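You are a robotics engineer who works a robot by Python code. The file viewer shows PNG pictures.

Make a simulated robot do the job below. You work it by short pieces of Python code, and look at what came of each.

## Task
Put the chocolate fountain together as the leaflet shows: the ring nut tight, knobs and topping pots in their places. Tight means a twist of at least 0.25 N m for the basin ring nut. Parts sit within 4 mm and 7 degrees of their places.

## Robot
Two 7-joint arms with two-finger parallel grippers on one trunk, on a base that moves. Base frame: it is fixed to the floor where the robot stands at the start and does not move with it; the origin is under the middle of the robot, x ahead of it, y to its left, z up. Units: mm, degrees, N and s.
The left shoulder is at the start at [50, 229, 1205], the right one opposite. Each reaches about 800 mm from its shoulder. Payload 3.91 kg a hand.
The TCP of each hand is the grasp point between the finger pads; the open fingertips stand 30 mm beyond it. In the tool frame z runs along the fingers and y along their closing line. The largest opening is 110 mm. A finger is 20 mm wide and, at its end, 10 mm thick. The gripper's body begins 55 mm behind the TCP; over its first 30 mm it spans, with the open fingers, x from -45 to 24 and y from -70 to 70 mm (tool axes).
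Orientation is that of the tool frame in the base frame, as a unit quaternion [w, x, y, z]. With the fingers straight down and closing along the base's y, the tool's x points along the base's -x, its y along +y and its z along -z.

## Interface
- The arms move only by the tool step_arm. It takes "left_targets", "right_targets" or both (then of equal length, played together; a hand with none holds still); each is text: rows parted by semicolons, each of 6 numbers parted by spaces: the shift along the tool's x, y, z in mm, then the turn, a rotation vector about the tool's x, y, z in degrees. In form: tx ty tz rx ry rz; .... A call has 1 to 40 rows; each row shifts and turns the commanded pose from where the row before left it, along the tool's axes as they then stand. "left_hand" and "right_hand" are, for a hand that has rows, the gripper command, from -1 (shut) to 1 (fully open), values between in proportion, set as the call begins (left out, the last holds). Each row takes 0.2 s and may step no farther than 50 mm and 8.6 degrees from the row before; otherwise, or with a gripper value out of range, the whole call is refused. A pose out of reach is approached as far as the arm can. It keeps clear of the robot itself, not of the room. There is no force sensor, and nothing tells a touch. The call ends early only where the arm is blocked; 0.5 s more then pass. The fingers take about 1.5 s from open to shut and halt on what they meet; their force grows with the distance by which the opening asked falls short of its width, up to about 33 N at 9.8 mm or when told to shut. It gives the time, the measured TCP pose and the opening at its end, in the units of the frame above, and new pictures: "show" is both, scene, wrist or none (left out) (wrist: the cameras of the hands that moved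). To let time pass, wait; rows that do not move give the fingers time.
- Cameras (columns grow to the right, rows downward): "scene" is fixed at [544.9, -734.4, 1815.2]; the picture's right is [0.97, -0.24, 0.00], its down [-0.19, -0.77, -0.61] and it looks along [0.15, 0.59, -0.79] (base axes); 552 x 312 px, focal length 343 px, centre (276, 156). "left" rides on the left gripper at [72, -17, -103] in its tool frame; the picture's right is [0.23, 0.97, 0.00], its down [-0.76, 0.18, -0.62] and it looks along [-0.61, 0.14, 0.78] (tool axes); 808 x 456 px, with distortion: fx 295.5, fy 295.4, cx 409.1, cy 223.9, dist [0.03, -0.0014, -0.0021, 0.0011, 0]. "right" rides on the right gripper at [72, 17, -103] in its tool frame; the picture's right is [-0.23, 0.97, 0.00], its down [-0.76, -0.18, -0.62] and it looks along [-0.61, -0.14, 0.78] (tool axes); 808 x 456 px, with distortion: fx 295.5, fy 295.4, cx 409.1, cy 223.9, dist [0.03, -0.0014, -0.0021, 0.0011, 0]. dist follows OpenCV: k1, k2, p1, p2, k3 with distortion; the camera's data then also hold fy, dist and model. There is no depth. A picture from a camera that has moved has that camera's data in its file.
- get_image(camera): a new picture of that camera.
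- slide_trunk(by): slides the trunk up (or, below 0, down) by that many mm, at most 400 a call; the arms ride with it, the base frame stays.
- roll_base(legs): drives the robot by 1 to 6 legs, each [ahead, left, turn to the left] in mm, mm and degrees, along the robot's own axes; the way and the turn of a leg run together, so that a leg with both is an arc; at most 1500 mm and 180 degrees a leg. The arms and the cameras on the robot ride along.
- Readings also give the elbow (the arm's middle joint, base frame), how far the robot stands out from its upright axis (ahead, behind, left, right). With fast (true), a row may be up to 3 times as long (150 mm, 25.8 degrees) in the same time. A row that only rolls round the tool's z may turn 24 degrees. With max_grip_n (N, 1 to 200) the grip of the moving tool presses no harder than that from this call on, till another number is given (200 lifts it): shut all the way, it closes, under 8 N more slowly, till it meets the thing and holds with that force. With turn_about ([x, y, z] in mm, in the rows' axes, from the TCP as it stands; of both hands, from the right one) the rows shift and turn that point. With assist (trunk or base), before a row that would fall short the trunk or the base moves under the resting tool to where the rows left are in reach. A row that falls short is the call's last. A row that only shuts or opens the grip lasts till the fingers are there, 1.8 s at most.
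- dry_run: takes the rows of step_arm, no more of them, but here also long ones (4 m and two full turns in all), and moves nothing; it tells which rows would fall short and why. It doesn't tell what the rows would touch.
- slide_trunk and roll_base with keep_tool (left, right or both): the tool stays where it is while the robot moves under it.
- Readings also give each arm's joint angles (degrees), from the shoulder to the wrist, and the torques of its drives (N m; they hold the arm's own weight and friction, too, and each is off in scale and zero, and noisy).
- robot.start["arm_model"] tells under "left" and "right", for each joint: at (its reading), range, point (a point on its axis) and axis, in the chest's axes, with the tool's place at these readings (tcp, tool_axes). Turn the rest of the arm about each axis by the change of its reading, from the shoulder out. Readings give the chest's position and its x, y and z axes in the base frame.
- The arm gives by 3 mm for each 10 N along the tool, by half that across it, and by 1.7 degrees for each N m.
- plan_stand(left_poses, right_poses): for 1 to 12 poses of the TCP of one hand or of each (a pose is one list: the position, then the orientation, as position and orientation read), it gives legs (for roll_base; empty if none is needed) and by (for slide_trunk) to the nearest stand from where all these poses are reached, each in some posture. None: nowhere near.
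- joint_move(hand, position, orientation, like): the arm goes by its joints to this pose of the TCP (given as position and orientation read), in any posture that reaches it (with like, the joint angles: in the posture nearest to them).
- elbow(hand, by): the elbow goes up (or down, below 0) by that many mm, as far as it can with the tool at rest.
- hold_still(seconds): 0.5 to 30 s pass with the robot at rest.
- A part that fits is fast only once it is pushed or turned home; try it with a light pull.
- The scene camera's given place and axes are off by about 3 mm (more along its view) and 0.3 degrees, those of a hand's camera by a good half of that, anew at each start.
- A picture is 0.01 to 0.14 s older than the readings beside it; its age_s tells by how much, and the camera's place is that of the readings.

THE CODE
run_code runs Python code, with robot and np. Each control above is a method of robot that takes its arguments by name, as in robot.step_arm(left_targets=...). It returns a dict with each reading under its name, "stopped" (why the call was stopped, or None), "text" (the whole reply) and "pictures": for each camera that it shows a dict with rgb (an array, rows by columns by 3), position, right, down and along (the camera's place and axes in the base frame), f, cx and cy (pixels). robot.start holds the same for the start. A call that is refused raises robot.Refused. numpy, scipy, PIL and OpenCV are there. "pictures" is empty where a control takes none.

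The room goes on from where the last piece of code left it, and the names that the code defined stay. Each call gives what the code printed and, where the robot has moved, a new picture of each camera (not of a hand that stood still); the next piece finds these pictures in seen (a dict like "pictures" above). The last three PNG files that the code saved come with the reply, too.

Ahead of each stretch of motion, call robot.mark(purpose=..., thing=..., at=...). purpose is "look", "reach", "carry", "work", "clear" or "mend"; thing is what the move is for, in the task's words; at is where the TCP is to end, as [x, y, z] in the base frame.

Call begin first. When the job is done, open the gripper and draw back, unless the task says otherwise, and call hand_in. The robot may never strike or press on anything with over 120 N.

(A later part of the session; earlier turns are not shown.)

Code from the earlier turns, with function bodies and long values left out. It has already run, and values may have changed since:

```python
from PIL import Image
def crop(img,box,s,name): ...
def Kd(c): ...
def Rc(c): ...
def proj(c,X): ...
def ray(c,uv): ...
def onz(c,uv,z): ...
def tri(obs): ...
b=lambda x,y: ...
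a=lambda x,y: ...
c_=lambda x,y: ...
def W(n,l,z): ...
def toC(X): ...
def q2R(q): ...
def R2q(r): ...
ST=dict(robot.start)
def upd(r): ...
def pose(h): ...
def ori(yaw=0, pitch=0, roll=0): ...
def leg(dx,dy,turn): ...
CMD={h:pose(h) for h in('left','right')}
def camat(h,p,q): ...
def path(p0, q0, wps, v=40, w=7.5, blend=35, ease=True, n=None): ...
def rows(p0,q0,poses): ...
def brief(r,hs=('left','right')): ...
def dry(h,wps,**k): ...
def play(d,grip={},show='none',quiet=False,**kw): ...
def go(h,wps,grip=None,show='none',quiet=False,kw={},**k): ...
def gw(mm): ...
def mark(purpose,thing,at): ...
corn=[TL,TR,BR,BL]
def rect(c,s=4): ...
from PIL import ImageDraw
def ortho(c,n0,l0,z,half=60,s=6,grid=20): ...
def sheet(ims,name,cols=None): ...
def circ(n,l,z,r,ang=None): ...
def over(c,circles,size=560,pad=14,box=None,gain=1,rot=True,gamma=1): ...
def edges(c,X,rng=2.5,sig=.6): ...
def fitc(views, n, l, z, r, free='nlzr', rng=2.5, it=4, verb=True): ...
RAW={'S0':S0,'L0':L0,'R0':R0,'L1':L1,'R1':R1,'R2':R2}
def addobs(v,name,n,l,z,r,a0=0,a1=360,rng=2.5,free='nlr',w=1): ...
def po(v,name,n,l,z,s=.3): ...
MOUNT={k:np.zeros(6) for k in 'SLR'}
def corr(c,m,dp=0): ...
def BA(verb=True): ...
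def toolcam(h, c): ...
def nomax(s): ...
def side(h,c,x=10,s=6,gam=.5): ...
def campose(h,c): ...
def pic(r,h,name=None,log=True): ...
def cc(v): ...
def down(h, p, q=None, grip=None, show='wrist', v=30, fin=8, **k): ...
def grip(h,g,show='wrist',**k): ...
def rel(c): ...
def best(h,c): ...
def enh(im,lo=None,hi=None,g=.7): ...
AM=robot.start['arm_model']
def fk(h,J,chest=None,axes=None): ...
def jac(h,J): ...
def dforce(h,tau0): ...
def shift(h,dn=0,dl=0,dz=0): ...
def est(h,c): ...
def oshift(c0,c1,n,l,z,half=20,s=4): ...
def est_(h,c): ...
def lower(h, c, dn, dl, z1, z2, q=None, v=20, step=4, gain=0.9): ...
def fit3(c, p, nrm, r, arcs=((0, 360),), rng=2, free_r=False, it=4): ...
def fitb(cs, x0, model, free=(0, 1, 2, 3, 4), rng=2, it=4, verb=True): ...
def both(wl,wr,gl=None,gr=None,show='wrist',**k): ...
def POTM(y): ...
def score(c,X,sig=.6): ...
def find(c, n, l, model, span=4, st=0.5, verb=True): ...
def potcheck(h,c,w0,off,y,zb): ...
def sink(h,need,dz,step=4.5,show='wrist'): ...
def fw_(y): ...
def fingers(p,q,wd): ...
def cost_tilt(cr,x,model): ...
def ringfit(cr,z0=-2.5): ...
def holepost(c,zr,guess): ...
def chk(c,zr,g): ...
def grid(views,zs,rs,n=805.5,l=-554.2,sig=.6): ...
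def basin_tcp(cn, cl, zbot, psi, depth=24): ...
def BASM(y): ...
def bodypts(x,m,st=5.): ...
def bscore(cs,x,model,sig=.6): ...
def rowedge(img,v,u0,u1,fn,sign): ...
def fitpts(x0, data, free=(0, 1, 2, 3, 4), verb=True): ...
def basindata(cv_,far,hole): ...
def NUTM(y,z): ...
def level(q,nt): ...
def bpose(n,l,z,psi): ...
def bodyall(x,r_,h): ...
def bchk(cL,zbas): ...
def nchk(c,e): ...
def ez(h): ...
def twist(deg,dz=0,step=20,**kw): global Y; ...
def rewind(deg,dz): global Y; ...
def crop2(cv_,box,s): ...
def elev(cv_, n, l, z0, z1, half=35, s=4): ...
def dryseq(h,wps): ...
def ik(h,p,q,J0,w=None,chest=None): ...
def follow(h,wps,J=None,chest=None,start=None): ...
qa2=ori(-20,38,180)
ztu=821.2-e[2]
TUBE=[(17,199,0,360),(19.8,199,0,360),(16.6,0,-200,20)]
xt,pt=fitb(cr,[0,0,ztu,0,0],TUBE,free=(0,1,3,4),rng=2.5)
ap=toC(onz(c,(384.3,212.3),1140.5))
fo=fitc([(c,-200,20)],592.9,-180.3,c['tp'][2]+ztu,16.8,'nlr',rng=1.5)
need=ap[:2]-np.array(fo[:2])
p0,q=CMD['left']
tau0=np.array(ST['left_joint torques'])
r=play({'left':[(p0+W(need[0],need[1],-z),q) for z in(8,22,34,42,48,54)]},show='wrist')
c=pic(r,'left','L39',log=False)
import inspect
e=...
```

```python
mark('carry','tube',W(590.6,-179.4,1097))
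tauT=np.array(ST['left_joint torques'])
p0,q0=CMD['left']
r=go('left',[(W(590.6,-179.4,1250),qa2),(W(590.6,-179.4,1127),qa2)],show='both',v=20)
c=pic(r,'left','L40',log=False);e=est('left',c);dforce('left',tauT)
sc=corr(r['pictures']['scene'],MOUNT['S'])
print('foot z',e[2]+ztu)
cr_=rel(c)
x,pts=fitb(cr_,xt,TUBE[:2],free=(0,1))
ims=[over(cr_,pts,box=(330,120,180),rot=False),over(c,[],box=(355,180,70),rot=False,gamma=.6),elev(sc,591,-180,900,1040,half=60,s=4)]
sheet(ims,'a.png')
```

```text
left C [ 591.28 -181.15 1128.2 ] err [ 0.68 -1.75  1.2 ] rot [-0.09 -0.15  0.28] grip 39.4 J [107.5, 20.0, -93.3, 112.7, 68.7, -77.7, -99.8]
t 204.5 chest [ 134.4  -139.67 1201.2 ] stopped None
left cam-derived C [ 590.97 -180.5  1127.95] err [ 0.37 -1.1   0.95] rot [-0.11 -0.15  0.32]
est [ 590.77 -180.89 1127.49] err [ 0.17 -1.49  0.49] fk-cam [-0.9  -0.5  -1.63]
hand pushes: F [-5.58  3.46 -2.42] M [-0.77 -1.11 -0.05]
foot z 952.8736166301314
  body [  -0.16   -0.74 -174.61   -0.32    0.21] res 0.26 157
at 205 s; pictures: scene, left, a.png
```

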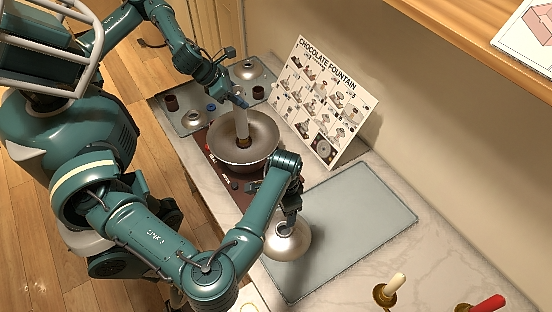

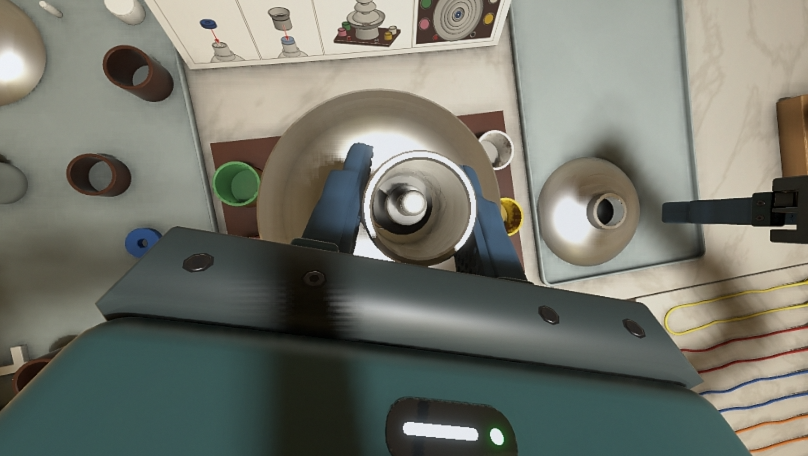

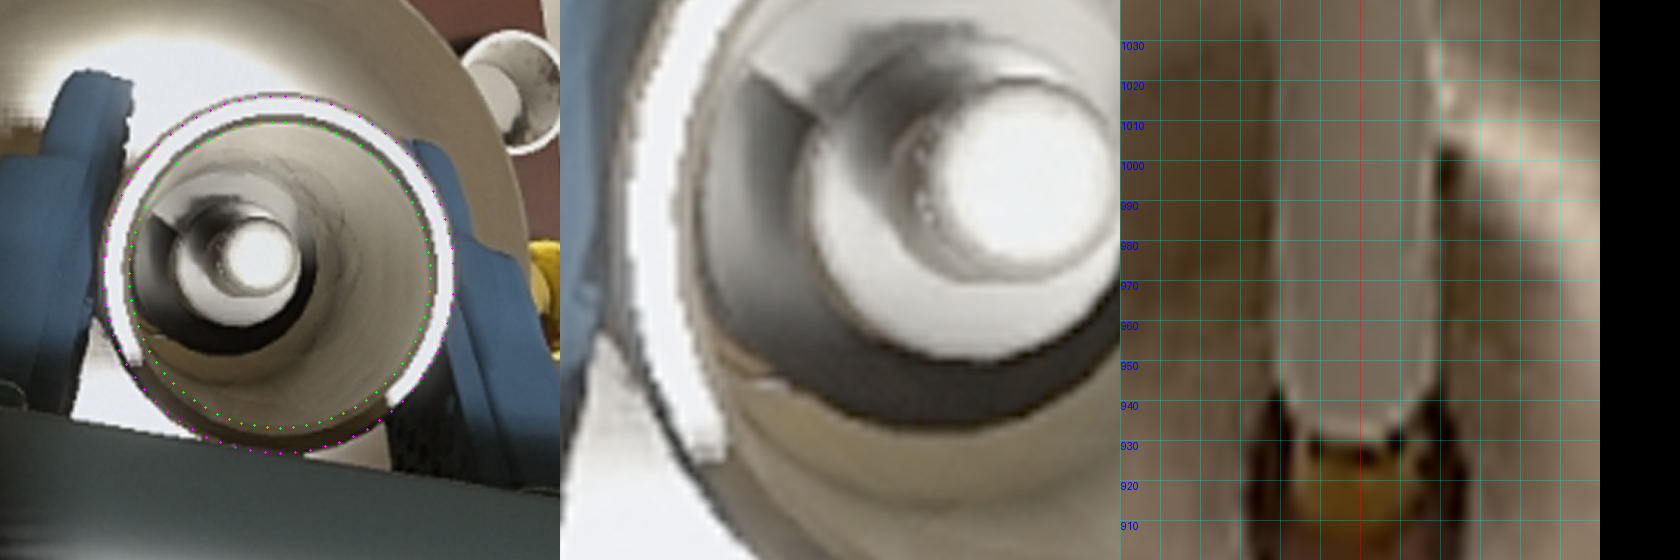

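```python
xy,pp=find(c,591,-180,[(4.7,1140.5,0,360)],span=3)
xy2,pp2=find(c,591,-180,[(8.8,1120,90,270)],span=3)
ztop=c['tp'][2]+ztu+199
xy3,pp3=find(c,591,-180,[(17,ztop,0,360),(19.8,ztop,0,360)],span=3)
f=fitc([c],xy3[0],xy3[1],ztop,19.8,free='nlr')
f=fitc([c],xy3[0],xy3[1],ztop,17,free='nlr')
print(ztop)
sheet([over(c,pp+pp2+pp3,box=(355,140,130),rot=False,size=800)],'a.png')
```

```text
found [ 592.17 -180.57] score 6.1
  found [ 592.11 -180.33] score 10.0
  found [ 589.66 -180.52] score 6.1
  fit n 589.7 l -180.6 z 1152.3 r 19.72 res [(89, 0.13)]
  fit n 589.7 l -180.6 z 1152.3 r 17.81 res [(89, 0.13)]
1152.3320686994016
at 205 s; pictures: a.png
```

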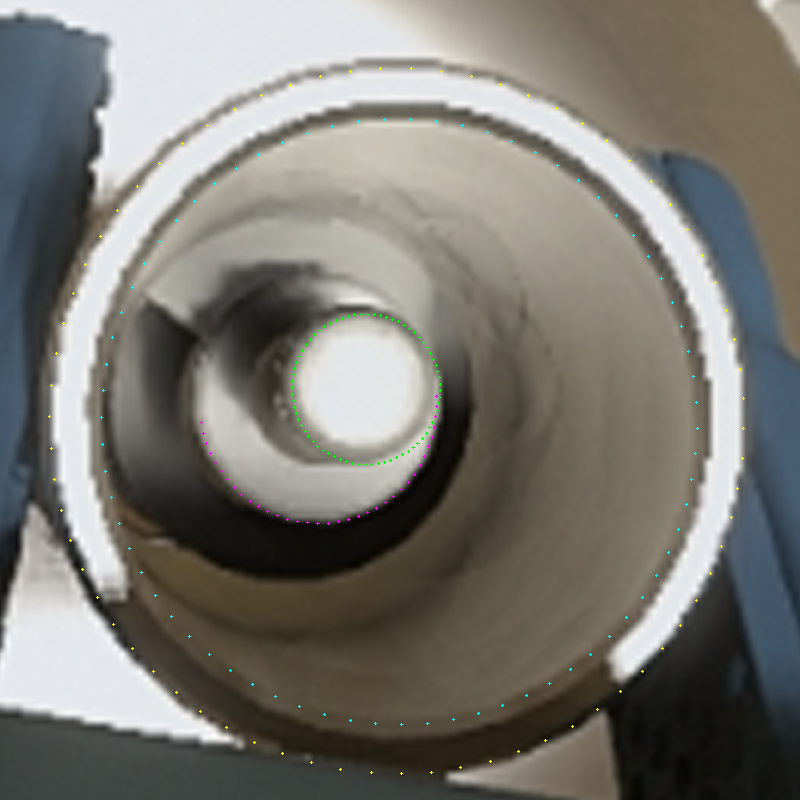

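```python
c,e=sink('left',(1.4,0.6),15)
print('foot z',e[2]+ztu)
ztop=c['tp'][2]+ztu+199
xy,pp=find(c,592,-180,[(4.7,1140.5,0,360)],span=3)
xy3,pp3=find(c,591,-180,[(17.8,ztop,0,360),(19.8,ztop,0,360)],span=3)
sheet([over(c,pp+pp3,box=(355,140,130),rot=False,size=600)],'a.png')
```

```text
left C [ 593.09 -179.87 1113.9 ] err [ 1.09 -1.07  1.9 ] rot [-0.27  0.18  0.06] grip 39.4 J [105.9, 20.4, -94.4, 112.8, 66.9, -76.6, -99.4]
t 205.9 chest [ 134.36 -139.76 1201.2 ] stopped None
left cam-derived C [ 594.02 -178.72 1113.2 ] err [2.02 0.08 1.2 ] rot [-0.27  0.23  0.21]
est [ 593.6  -179.28 1113.11] err [ 1.6  -0.48  1.11] fk-cam [-0.33 -0.54 -0.97]
hand pushes: F [0.49 1.07 0.1 ] M [-0.06 -0.23 -0.09]
foot z 938.4920329863751
  found [ 592.   -179.93] score 7.4
  found [ 592.94 -178.72] score 7.4
at 206 s; pictures: scene, left, a.png
```

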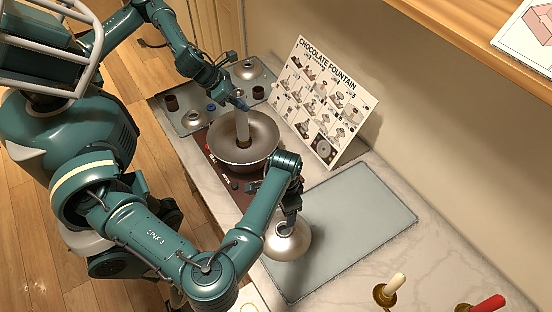

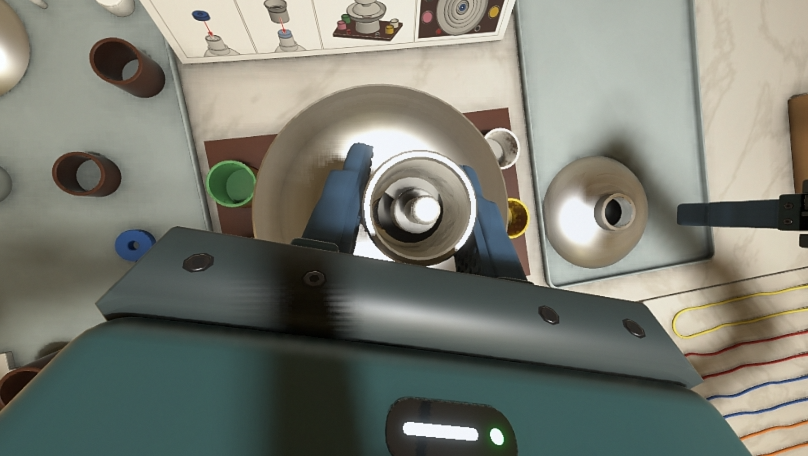

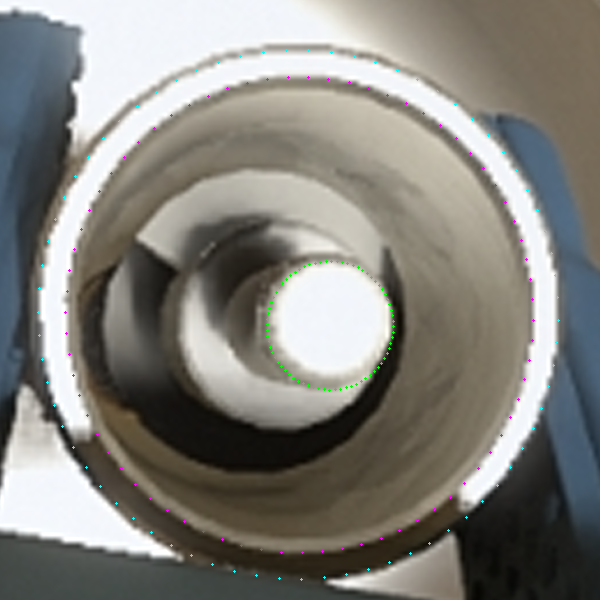

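```python
c,e=sink('left',(-0.6,-0.7),19.5)
print('foot z',e[2]+ztu)
ztop=c['tp'][2]+ztu+199
xy,pp=find(c,592,-180,[(4.7,1140.5,0,360)],span=3)
xy3,pp3=find(c,591,-180,[(17.8,ztop,0,360),(19.8,ztop,0,360)],span=3)
print(fitb(rel(c),[0,-.7,-174.6,-.32,.21],[(17.8,199,0,360),(19.8,199,0,360)],free=(0,1,2))[0])
sheet([over(c,pp+pp3,box=(355,140,130),rot=False,size=600)],'a.png')
```

```text
left C [ 593.09 -180.51 1098.4 ] err [ 1.69 -1.01  5.9 ] rot [-0.02 -0.29  0.32] grip 39.4 J [105.2, 19.9, -96.6, 113.4, 64.5, -75.5, -97.6]
t 207.4 chest [ 133.33 -139.4  1203.  ] stopped None
left cam-derived C [ 593.51 -180.87 1098.55] err [ 2.11 -1.37  6.05] rot [-0.14 -0.21  0.26]
est [ 593.   -180.41 1098.59] err [ 1.6  -0.91  6.09] fk-cam [-1.12  1.02  0.25]
hand pushes: F [-3.21 -1.65 -9.4 ] M [0.63 0.13 0.44]
foot z 923.9746400589399
  found [ 592.43 -180.97] score 5.1
  found [ 592.43 -181.04] score 7.8
  body [   0.01   -0.9  -174.7    -0.32    0.21] res 0.18 179
[   0.01   -0.9  -174.7    -0.32    0.21]
at 207 s; pictures: scene, left, a.png
```

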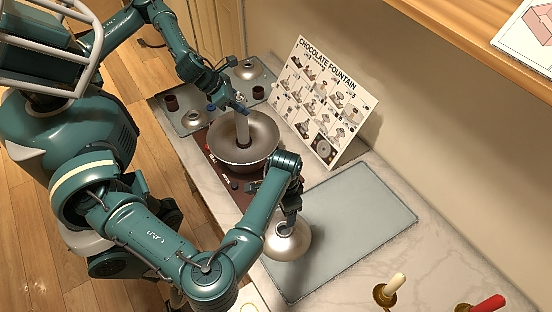

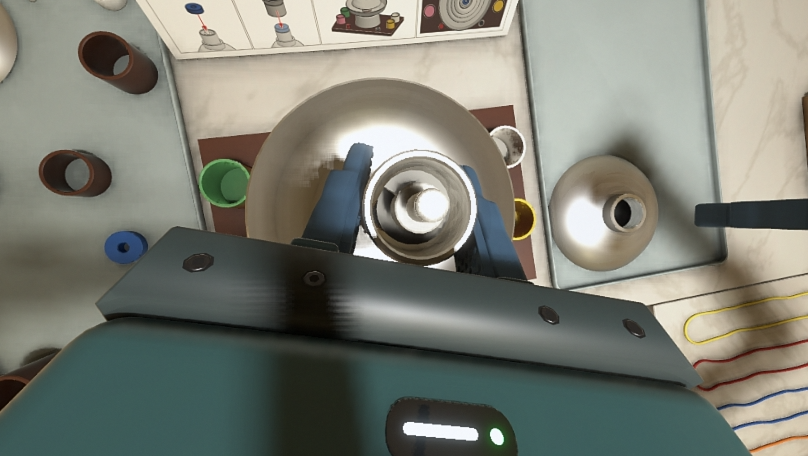

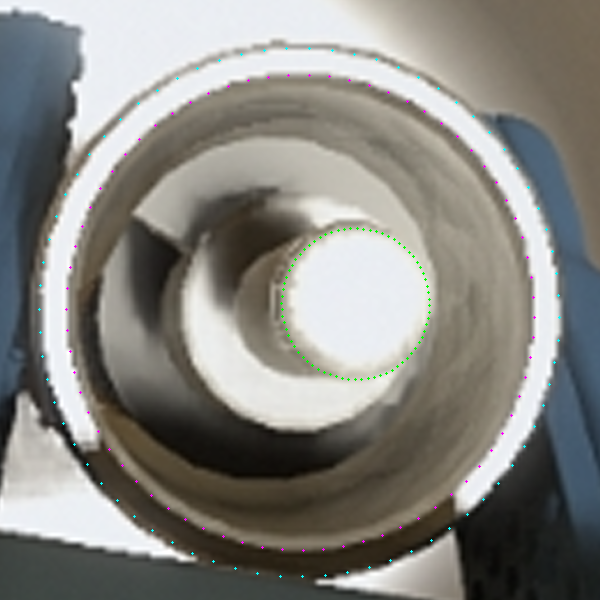

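```python
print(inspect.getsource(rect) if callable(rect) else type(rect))
print(corn if 'corn' in globals() else None)
ths=[]
names=[k for k in RAW if k[0] in 'LR']
for k in names:
    im=Image.fromarray(RAW[k]['rgb']).resize((242,137));ImageDraw.Draw(im).text((3,3),k,fill=(255,0,0));ths.append(im)
sheet(ths,'a.png',8)
import glob;print(glob.glob('*.png'))
```

```text
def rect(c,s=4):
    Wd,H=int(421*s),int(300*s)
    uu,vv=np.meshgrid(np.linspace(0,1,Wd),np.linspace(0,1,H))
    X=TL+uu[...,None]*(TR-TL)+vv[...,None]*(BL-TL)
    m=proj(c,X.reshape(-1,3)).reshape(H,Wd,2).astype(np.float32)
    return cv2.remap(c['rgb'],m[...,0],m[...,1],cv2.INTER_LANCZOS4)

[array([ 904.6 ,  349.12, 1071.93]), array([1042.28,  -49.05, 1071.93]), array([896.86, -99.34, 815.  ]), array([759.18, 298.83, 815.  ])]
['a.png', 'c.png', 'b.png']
at 207 s; pictures: a.png
```

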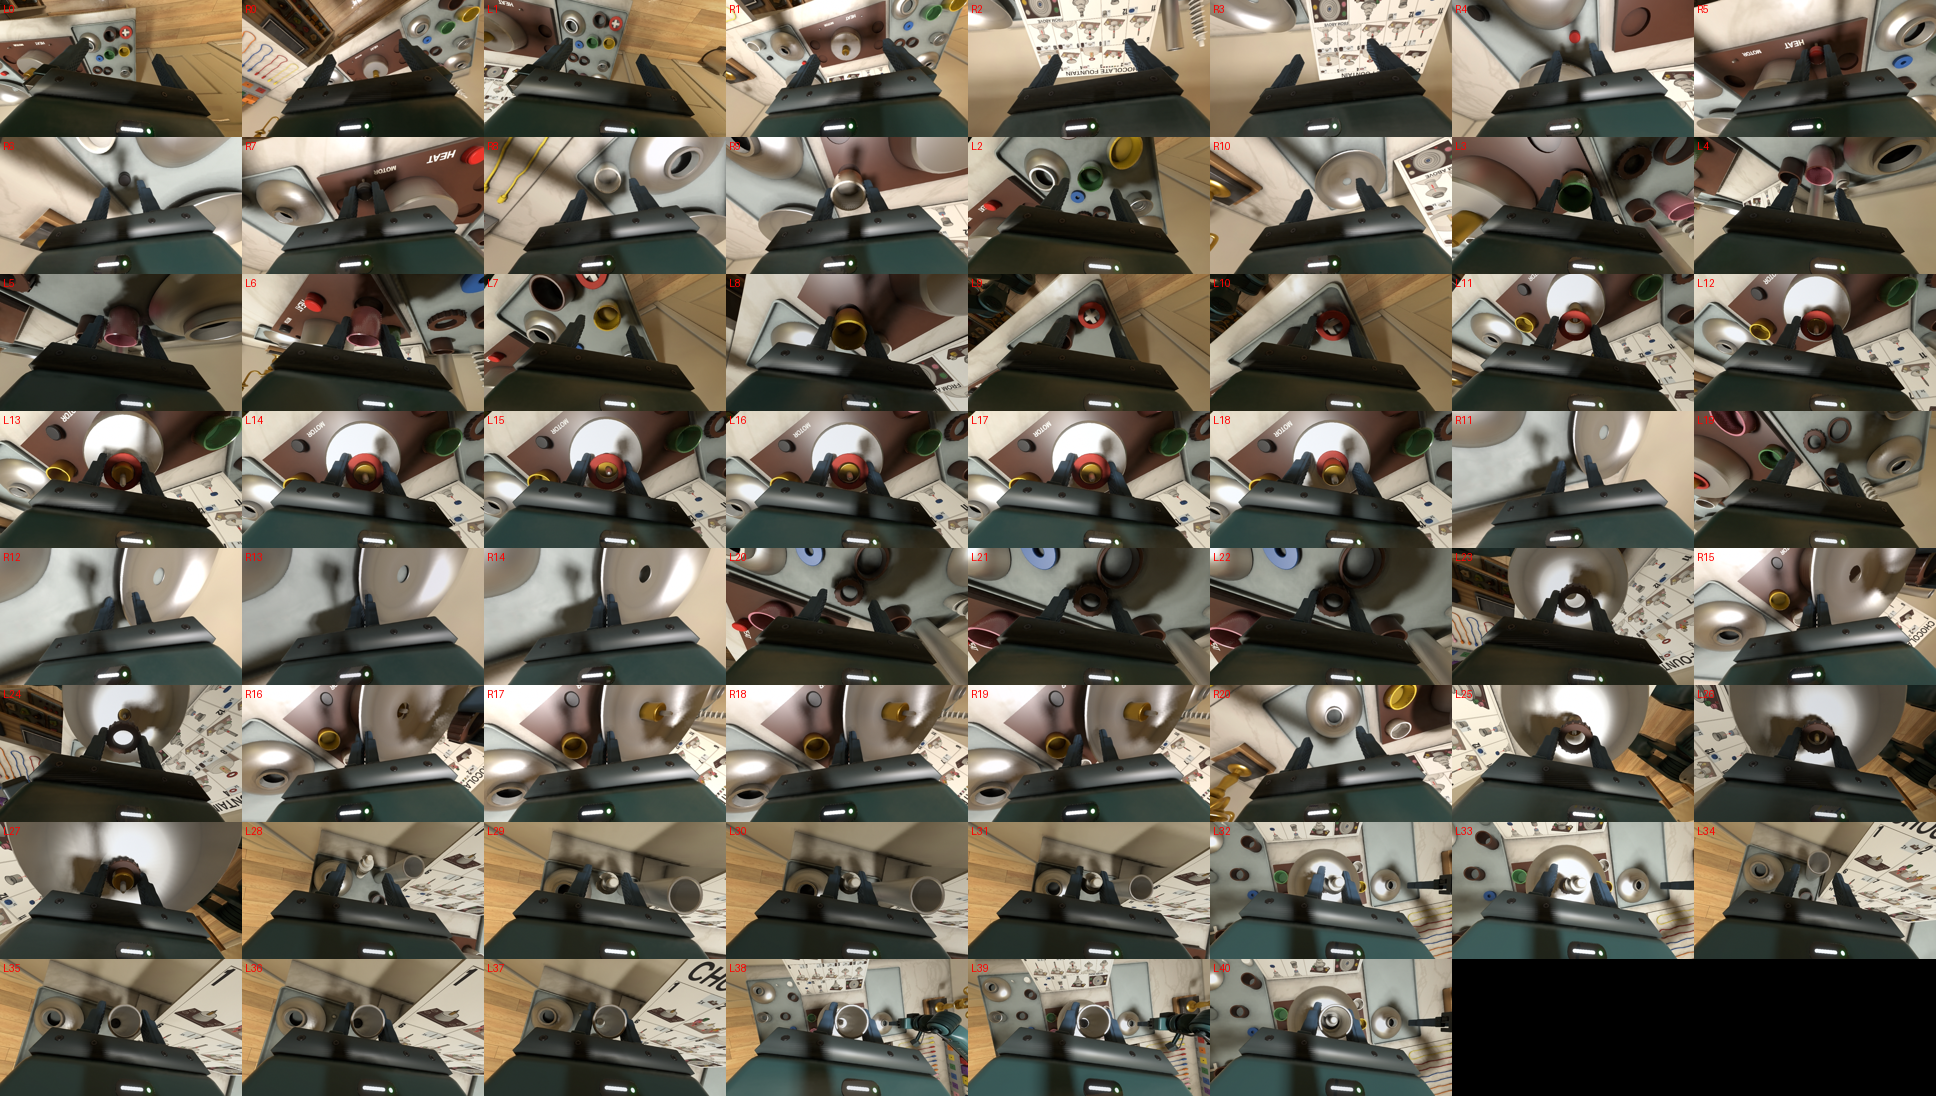

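```python
Image.fromarray(rect(cc('R2'),4)).save('a.png');Image.fromarray(rect(cc('R3'),4)).save('b.png');Image.fromarray(rect(cc('L38'),4)).save('c.png')
```

```text
at 207 s; pictures: a.png, b.png, c.png
```

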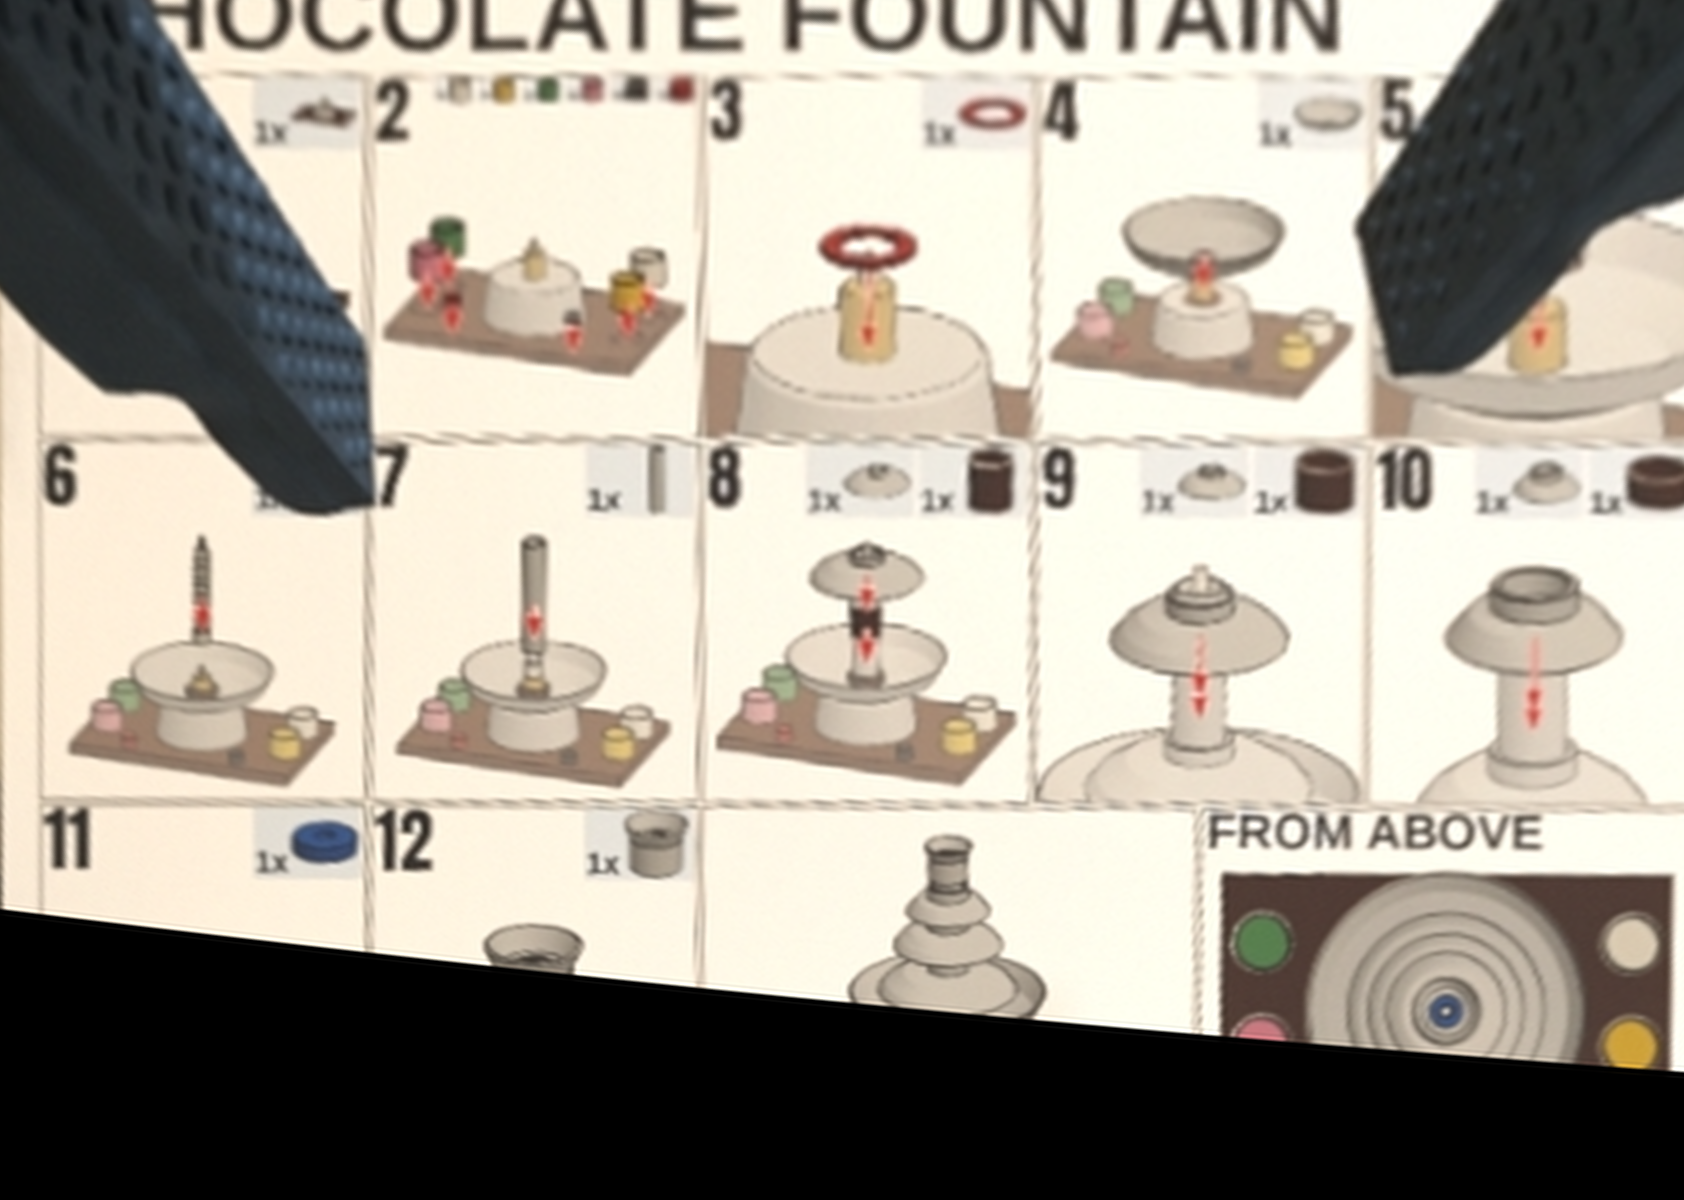

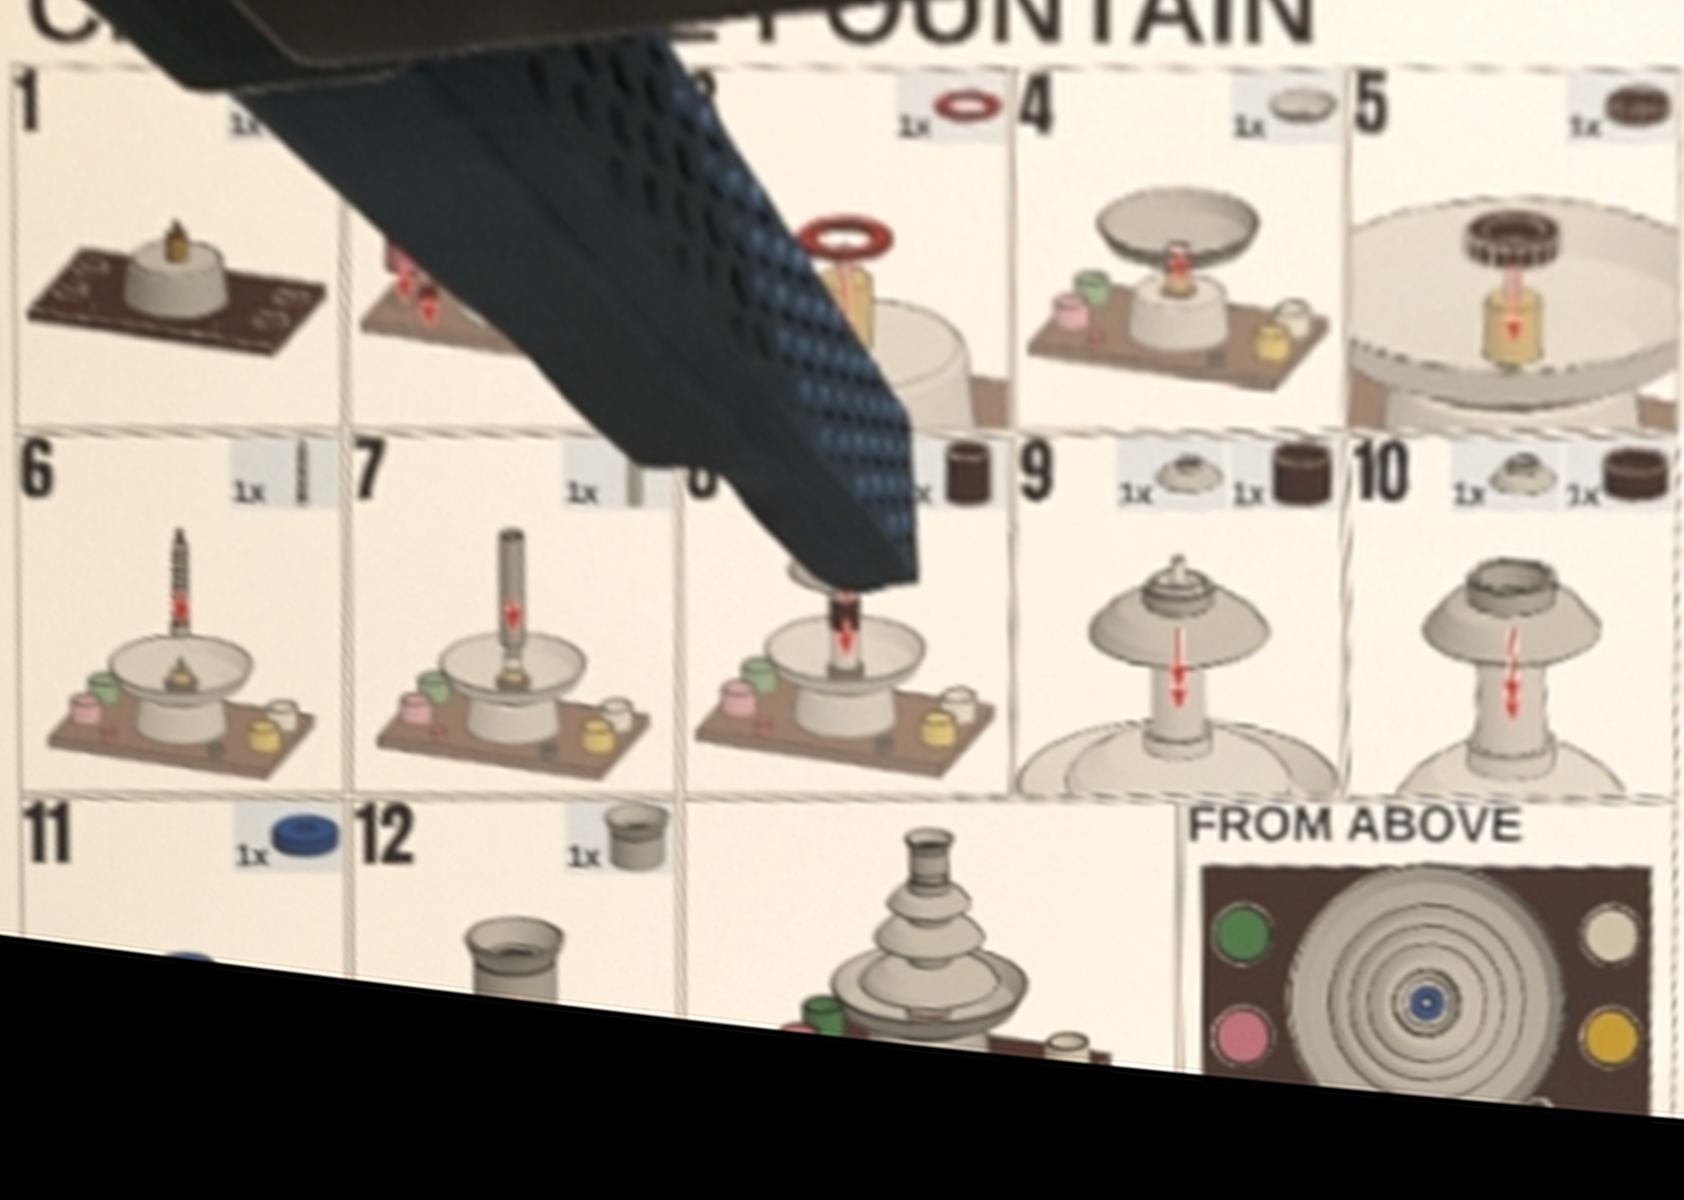

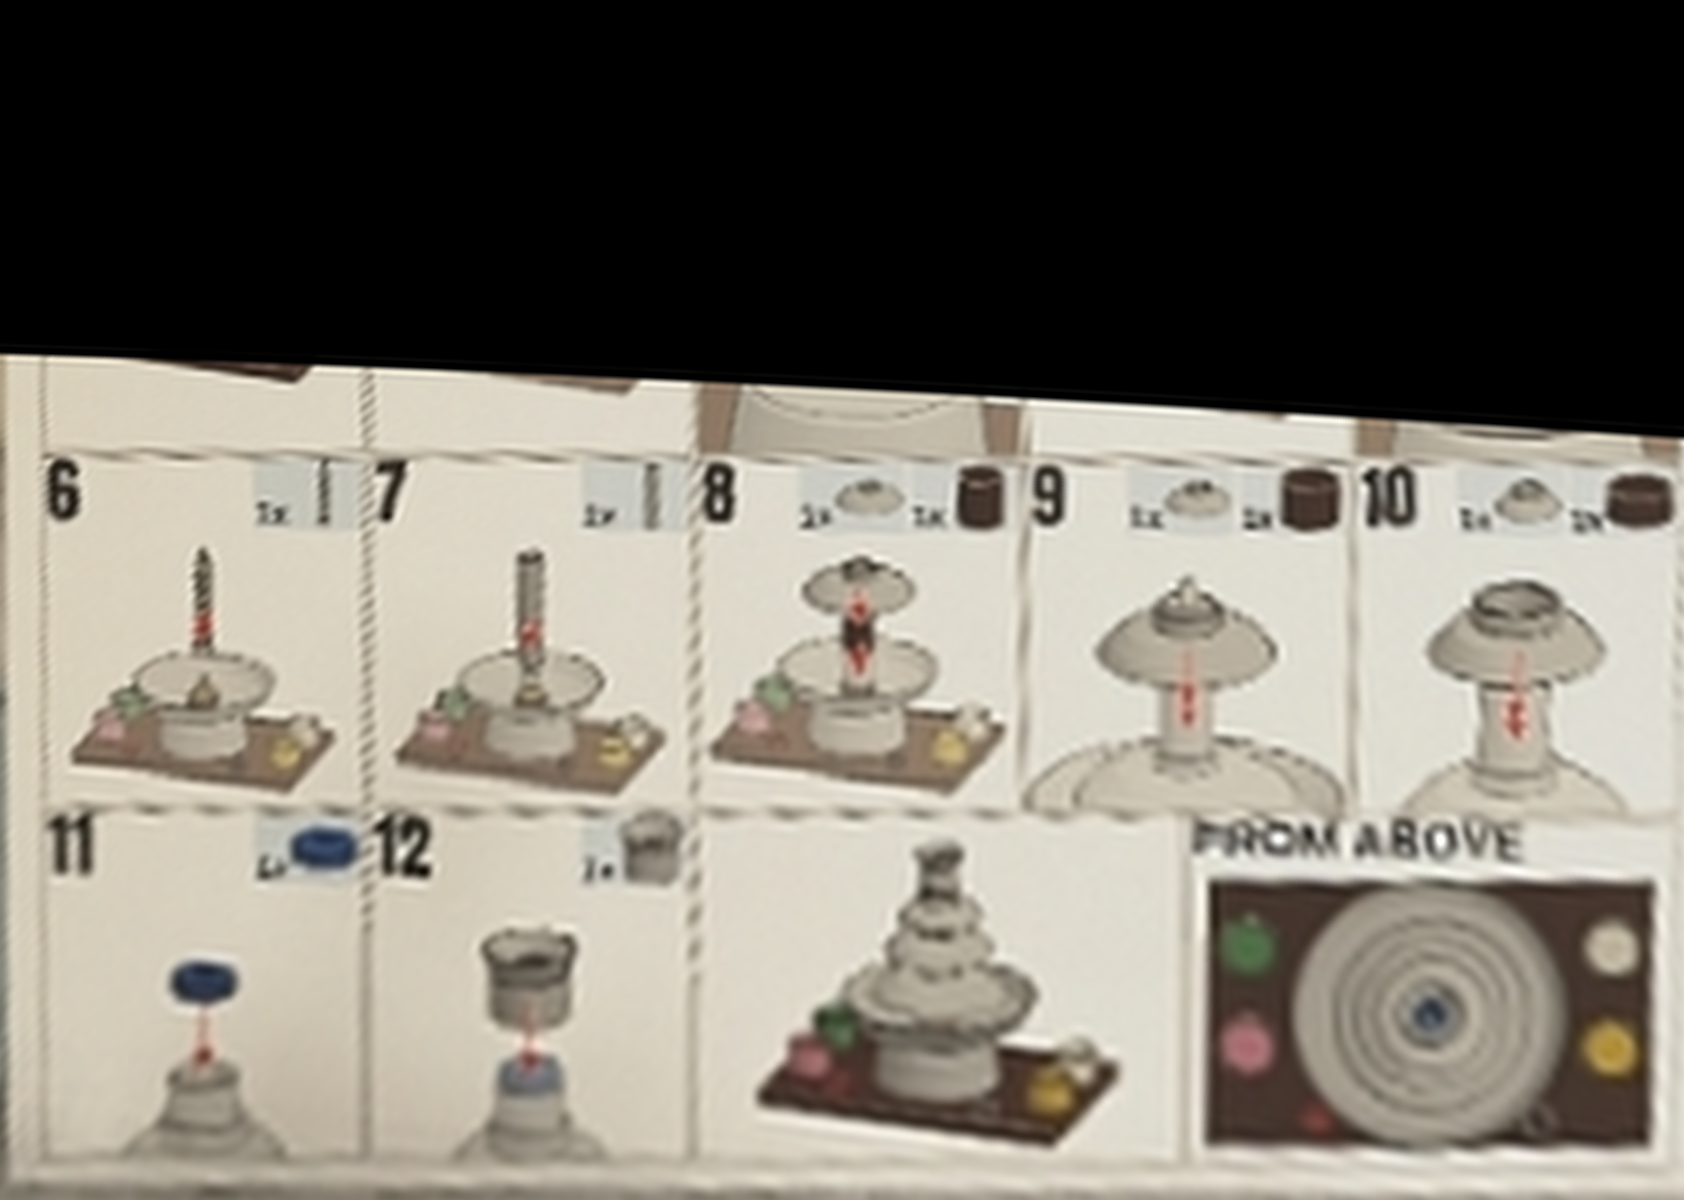

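```python
mark('work','tube',W(592,-180,1097))
z0=ez('left');tau0=np.array(ST['left_joint torques'])
r=play({'left':[(shift('left',0,0,-2.2),qa2),(shift('left',0,0,-4.5),qa2)]},show='wrist')
c=pic(r,'left',log=False);e=est('left',c);dforce('left',tau0);print('z before',z0,'after',ez('left'))
print(fitb(rel(c),[0,-.7,-174.6,-.32,.21],[(17.8,199,0,360),(19.8,199,0,360)],free=(0,1,2))[0])
f=fitc([c],592.4,-181,1140.5,4.7,free='nlr')
```

```text
left C [ 593.09 -180.51 1098.4 ] err [ 1.69 -1.01 10.4 ] rot [-0.18 -0.51  0.54] grip 39.4 J [105.1, 19.9, -96.6, 113.4, 64.1, -75.5, -97.3]
t 208.0 chest [ 132.13 -141.32 1202.9 ] stopped None
left cam-derived C [ 592.65 -181.9  1098.42] err [ 1.25 -2.4  10.42] rot [-0.3  -0.59  0.36]
est [ 592.61 -181.44 1098.63] err [ 1.21 -1.94 10.63] fk-cam [-0.57 -0.01  0.65]
hand pushes: F [ -0.26  -1.59 -11.37] M [-0.2  -0.56  0.02]
z before 1098.6045487335018 after 1098.7316488651354
  body [  -0.02   -0.88 -174.71   -0.32    0.21] res 0.17 178
[  -0.02   -0.88 -174.71   -0.32    0.21]
  fit n 592.2 l -181.3 z 1140.5 r 4.65 res [(69, 0.32)]
at 208 s; pictures: scene
```

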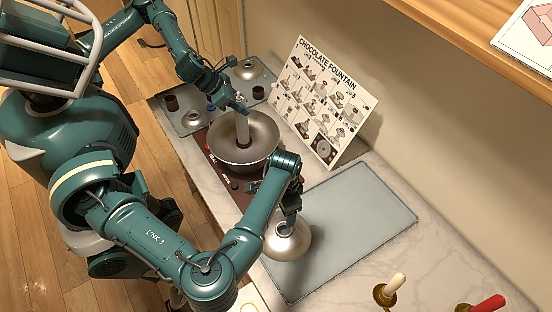

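```python
print(np.array(AM['left']['range']).T);print(np.array(AM['right']['range']).T);print(ST['right_joint angles'])
def tcp_for(pt,q,beyond): return pt-q.apply([0,0,beyond])
p0=CMD['left'][0]
for yw in (-20,-40,-60):
    print('--- left yaw',yw)
    qs=ori(yw,55,180);g=tcp_for(W(471,205,866),qs,10)
    ret=p0+W(0,0,8)-qa2.apply([0,0,70])
    for yf in (-40,):
        qf=ori(yf,55,180)
        follow('left',[(ret,qa2),(g+W(0,0,110)-qs.apply([0,0,40]),qs),(g,qs),(g+W(0,0,150),qs),(tcp_for(W(591,-180,1200),qf,10),qf),(tcp_for(W(591,-180,968),qf,10),qf),(tcp_for(W(591,-180,968),qf,80),qf)])
for yw in (30,45,60):
    print('--- right yaw',yw)
    qs=ori(yw,52,180);g=tcp_for(W(540,-502.5,864),qs,18);qf=ori(45,52,180)
    follow('right',[(g+W(0,0,110)-qs.apply([0,0,20]),qs),(g,qs),(g+W(0,0,250),qs),(tcp_for(W(591,-180,1200),qf,18),qf),(tcp_for(W(591,-180,1000),qf,18),qf),(tcp_for(W(591,-180,1000),qf,90),qf)])
```

```text
[[ -66.  -23. -147.    2. -164. -115. -172.]
 [ 170.  147.  147.  144.  164.  115.  172.]]
[[ -66.  -23. -147.    2. -164. -115. -172.]
 [ 170.  147.  147.  144.  164.  115.  172.]]
[109.0, 69.0, -113.1, 108.8, -85.4, 82.9, -134.7]
--- left yaw -20
[ 551. -165. 1151.] [111.  23. -91. 120.  73. -81. -97.] err 0.0 elbow [ 472.  174. 1309.]
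[ 433.  219. 1005.] [  67.  129. -104.  144.   64.   -5. -172.] err 64.1 elbow [  39.  346. 1267.]
[463. 208. 872.] [  93.  106. -147.  127.  -51.  -16.  -67.] err 0.0 elbow [ 134.  389. 1182.]
[ 463.  208. 1022.] [  62.  123.  -93.  144.   42.  -10. -142.] err 0.0 elbow [  72.  362. 1272.]
[ 585. -175. 1206.] [  97.   32.  -75.  121.   60.  -71. -122.] err 37.6 elbow [ 472.  217. 1242.]
[ 585. -175.  974.] [  73.   33.  -96.  121.   18.  -56. -108.] err 0.0 elbow [ 459.  224. 1121.]
[ 541. -138. 1014.] [  76.   41.  -95.  135.   21.  -62. -108.] err 0.0 elbow [ 441.  262. 1141.]
--- left yaw -40
[ 551. -165. 1151.] [111.  23. -91. 120.  73. -81. -97.] err 0.0 elbow [ 472.  174. 1309.]
[ 440.  231. 1005.] [  12.  128.  -69.  131.   49.   32. -156.] err 37.5 elbow [ 178.  341. 1378.]
[465. 210. 872.] [  28.   99.  -87.  117.   52.   19. -172.] err 0.1 elbow [ 197.  394. 1228.]
[ 465.  210. 1022.] [  29.  124.  -70.  133.   23.   19. -127.] err 0.0 elbow [ 137.  357. 1342.]
[ 585. -175. 1206.] [  74.   21.  -50.  121. -131.   91.   44.] err 11.9 elbow [ 486.  165. 1134.]
[ 585. -175.  974.] [  47.   30.  -70.  121. -162.   63.   47.] err 0.0 elbow [ 409.  214. 1020.]
[ 541. -138. 1014.] [  48.   38.  -67.  135. -158.   71.   49.] err 0.0 elbow [ 398.  250. 1037.]
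--- left yaw -60
[ 551. -165. 1151.] [111.  23. -91. 120.  73. -81. -97.] err 0.0 elbow [ 472.  174. 1309.]
[ 451.  240. 1005.] [ -10.  130.  -53.  117.   36.   51. -151.] err 15.8 elbow [ 249.  331. 1384.]
[467. 212. 872.] [ -16.   99.  -41.  107.   16.   33. -144.] err 0.0 elbow [ 234.  391. 1235.]
[ 467.  212. 1022.] [  -3.  129.  -50.  121.   32.   44. -142.] err 0.0 elbow [ 229.  334. 1385.]
[ 585. -175. 1206.] [ -62.  147.   83.  121.   66.  -54. -113.] err 0.1 elbow [ 440.  225. 1330.]
[ 585. -175.  974.] [-66. 147.  46. 128.  12. -36. -74.] err 68.0 elbow [ 452.  229. 1299.]
[ 541. -138. 1014.] [-66. 147.  48. 136.  14. -48. -73.] err 42.3 elbow [ 452.  228. 1300.]
--- right yaw 30
[ 514. -517.  997.] [ 102.  103. -119.  125.  -85.   27.  -21.] err 0.0 elbow [ 103. -675. 1182.]
[ 528. -510.  875.] [  91.   85. -135.  112. -103.   -2.   -6.] err 0.0 elbow [ 193. -682. 1190.]
[ 528. -510. 1125.] [ 115.  101. -104.  126.  -80.   50.  -10.] err 0.0 elbow [ 119. -678. 1181.]
[ 581. -190. 1211.] [119.  43. -97. 120. -97.  46.  41.] err 0.0 elbow [ 373. -578. 1318.]
[ 581. -190. 1011.] [  96.   41. -113.  124. -146.   37.   67.] err 0.0 elbow [ 407. -573. 1223.]
[ 541. -230. 1055.] [ 103.   53. -111.  135. -136.   39.   59.] err 0.0 elbow [ 357. -618. 1241.]
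--- right yaw 45
[ 519. -524.  997.] [ 103.   99. -118.  114.  -56.   37.  -57.] err 0.0 elbow [ 125. -679. 1187.]
[ 530. -513.  875.] [  88.   83. -129.  103.  -13.   19. -104.] err 0.0 elbow [ 205. -681. 1188.]
[ 530. -513. 1125.] [ 111.   98. -102.  116.  -61.   55.  -36.] err 0.0 elbow [ 134. -681. 1191.]
[ 581. -190. 1211.] [117.  43. -95. 120. -97.  48.  41.] err 0.0 elbow [ 375. -579. 1312.]
[ 581. -190. 1011.] [  95.   41. -111.  124. -145.   37.   65.] err 0.0 elbow [ 406. -575. 1217.]
[ 541. -230. 1055.] [ 101.   53. -109.  135. -135.   40.   58.] err 0.0 elbow [ 356. -619. 1235.]
--- right yaw 60
[ 525. -528.  997.] [ 102.   92. -118.  103.  -41.   50.  -78.] err 0.0 elbow [ 162. -683. 1195.]
[ 533. -515.  875.] [  87.   79. -128.   93.  -15.   36. -109.] err 0.0 elbow [ 232. -677. 1187.]
[ 533. -515. 1125.] [ 112.   92. -104.  106.  -48.   64.  -56.] err 0.0 elbow [ 163. -683. 1201.]
[ 581. -190. 1211.] [119.  43. -97. 120. -97.  46.  41.] err 0.0 elbow [ 373. -578. 1318.]
[ 581. -190. 1011.] [  96.   41. -113.  124. -146.   37.   67.] err 0.0 elbow [ 407. -573. 1223.]
[ 541. -230. 1055.] [ 103.   53. -111.  135. -136.   39.   59.] err 0.0 elbow [ 357. -618. 1241.]
at 208 s; pictures: none, as the robot has not moved
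```

```python
p0=CMD['left'][0]
for yw,yf in ((-45,-20),(-60,-20),(-60,-40),(-75,-30)):
    print('--- left yaw',yw,yf)
    qs=ori(yw,55,180);g=tcp_for(W(471,205,866),qs,10);qf=ori(yf,55,180)
    ret=p0+W(0,0,8)-qa2.apply([0,0,70])
    wps=[(ret,qa2),(W(560,60,1120),ori((yw-20)/2-10,42,180)),(g+W(0,0,70)-qs.apply([0,0,20]),qs),(g,qs),(g+W(0,0,100),qs),(W(560,40,1150),ori((yw+yf)/2,55,180)),(tcp_for(W(591,-180,1200),qf,10),qf),(tcp_for(W(591,-180,968),qf,10),qf),(tcp_for(W(591,-180,968),qf,70),qf)]
    dryseq('left',wps)
    follow('left',wps)
```

```text
--- left yaw -45 -20
9 left hand would fall short: row 3, 4, 5, 6 (row 3: joint 7 at its end (1 is at the shoulder); short by 200.0 mm and 11.0 degrees; another posture of the arm reaches the last pose; with assist the robot looks for a place from which the rows are in reach)
[ 551. -165. 1151.] [111.  23. -91. 120.  73. -81. -97.] err 0.0 elbow [ 472.  174. 1309.]
[ 560.   60. 1120.] [ 106.   79.  -94.  132.   89.  -56. -164.] err 0.0 elbow [ 284.  382. 1223.]
[454. 222. 953.] [  -3.  119.  -59.  124.   53.   33. -165.] err 2.0 elbow [ 226.  363. 1337.]
[465. 211. 872.] [  -5.  100.  -56.  115.   49.   25. -168.] err 0.0 elbow [ 224.  392. 1242.]
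[465. 211. 972.] [   0.  120.  -57.  126.   51.   30. -160.] err 0.0 elbow [ 218.  360. 1345.]
[ 560.   40. 1150.] [  -7.  127.   10.  140.   56.  -19. -110.] err 0.0 elbow [ 250.  329. 1386.]
[ 583. -177. 1206.] [-66. 147.  89. 125.  59. -73. -97.] err 40.7 elbow [ 449.  224. 1313.]
[ 583. -177.  974.] [-66. 147.  50. 131.  23. -52. -69.] err 101.0 elbow [ 452.  228. 1301.]
[ 537. -160. 1008.] [-66. 147.  54. 139.  26. -62. -68.] err 87.1 elbow [ 452.  227. 1302.]
--- left yaw -60 -20
9 left hand would fall short: row 2, 3, 4, 5, 6 (row 2: joint 7 at its end (1 is at the shoulder); short by 5.0 mm and 1.0 degrees; another posture of the arm reaches the last pose; with assist the robot looks for a place from which the rows are in reach)
[ 551. -165. 1151.] [111.  23. -91. 120.  73. -81. -97.] err 0.0 elbow [ 472.  174. 1309.]
[ 560.   60. 1120.] [  65.   76.  -49.  130.   90.  -65. -172.] err 9.8 elbow [ 298.  376. 1176.]
[459. 226. 953.] [ 127.  126. -136.  115.  -63.   62.  -74.] err 36.5 elbow [  81.  351. 1088.]
[467. 212. 872.] [ 105.  102. -147.  107.  -26.   35. -109.] err 0.0 elbow [ 162.  392. 1173.]
[467. 212. 972.] [ 107.  115. -125.  118.  -51.   50.  -78.] err 0.0 elbow [ 100.  377. 1157.]
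[ 560.   40. 1150.] [ 121.   81. -109.  137. -101.   43.   28.] err 0.0 elbow [ 269.  385. 1231.]
[ 583. -177. 1206.] [ 124.   22. -100.  120. -117.   71.   91.] err 0.0 elbow [ 443.  172. 1367.]
[ 583. -177.  974.] [ 100.   13. -124.  119. -157.   71.  117.] err 0.0 elbow [ 499.  121. 1245.]
[ 537. -160. 1008.] [ 104.   15. -121.  131. -153.   79.  119.] err 0.0 elbow [ 494.  132. 1268.]
--- left yaw -60 -40
9 left hand would fall short: row 2, 3, 4, 5, 6 (row 2: joint 7 at its end (1 is at the shoulder); short by 5.0 mm and 1.0 degrees; another posture of the arm reaches the last pose; with assist the robot looks for a place from which the rows are in reach)
[ 551. -165. 1151.] [111.  23. -91. 120.  73. -81. -97.] err 0.0 elbow [ 472.  174. 1309.]
[ 560.   60. 1120.] [  65.   76.  -49.  130.   90.  -65. -172.] err 9.8 elbow [ 298.  376. 1176.]
[459. 226. 953.] [ 127.  126. -136.  115.  -63.   62.  -74.] err 36.5 elbow [  81.  351. 1088.]
[467. 212. 872.] [ 105.  102. -147.  107.  -26.   35. -109.] err 0.0 elbow [ 162.  392. 1173.]
[467. 212. 972.] [ 107.  115. -125.  118.  -51.   50.  -78.] err 0.0 elbow [ 100.  377. 1157.]
[ 560.   40. 1150.] [ 121.   82. -110.  133.  -84.   40.    5.] err 0.0 elbow [ 265.  386. 1229.]
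[ 585. -175. 1206.] [ 123.   32. -102.  121. -113.   50.   70.] err 0.0 elbow [ 431.  222. 1350.]
[ 585. -175.  974.] [  88.   30. -112.  121. -164.   52.   88.] err 0.0 elbow [ 478.  208. 1185.]
[ 547. -143. 1008.] [  92.   37. -112.  133. -161.   57.   87.] err 0.0 elbow [ 461.  243. 1203.]
--- left yaw -75 -30
9 left hand would fall short: row 2, 3, 4, 5, 6 (row 2: joint 7 at its end (1 is at the shoulder); short by 28.0 mm and 5.0 degrees; another posture of the arm reaches the last pose; with assist the robot looks for a place from which the rows are in reach)
[ 551. -165. 1151.] [111.  23. -91. 120.  73. -81. -97.] err 0.0 elbow [ 472.  174. 1309.]
[ 560.   60. 1120.] [  64.   72.  -47.  131.   90.  -68. -172.] err 39.1 elbow [ 314.  369. 1167.]
[465. 229. 953.] [ 113.  108. -133.  106.  -44.   63.  -94.] err 134.7 elbow [ 140.  388. 1159.]
[469. 213. 872.] [ 104.   92. -147.   99.  -22.   48. -119.] err 0.0 elbow [ 211.  395. 1186.]
[469. 213. 972.] [ 110.  107. -128.  110.  -44.   62.  -90.] err 0.0 elbow [ 141.  389. 1165.]
[ 560.   40. 1150.] [ 124.   82. -113.  131.  -79.   40.   -1.] err 0.0 elbow [ 265.  386. 1231.]
[ 584. -176. 1206.] [ 126.   27. -104.  121. -116.   58.   83.] err 0.0 elbow [ 431.  197. 1368.]
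[ 584. -176.  974.] [ 100.   18. -125.  121. -163.   61.  111.] err 0.0 elbow [ 494.  151. 1245.]
[ 541. -151. 1008.] [ 105.   23. -124.  133. -161.   67.  111.] err 0.0 elbow [ 484.  175. 1268.]
at 208 s; pictures: scene
```

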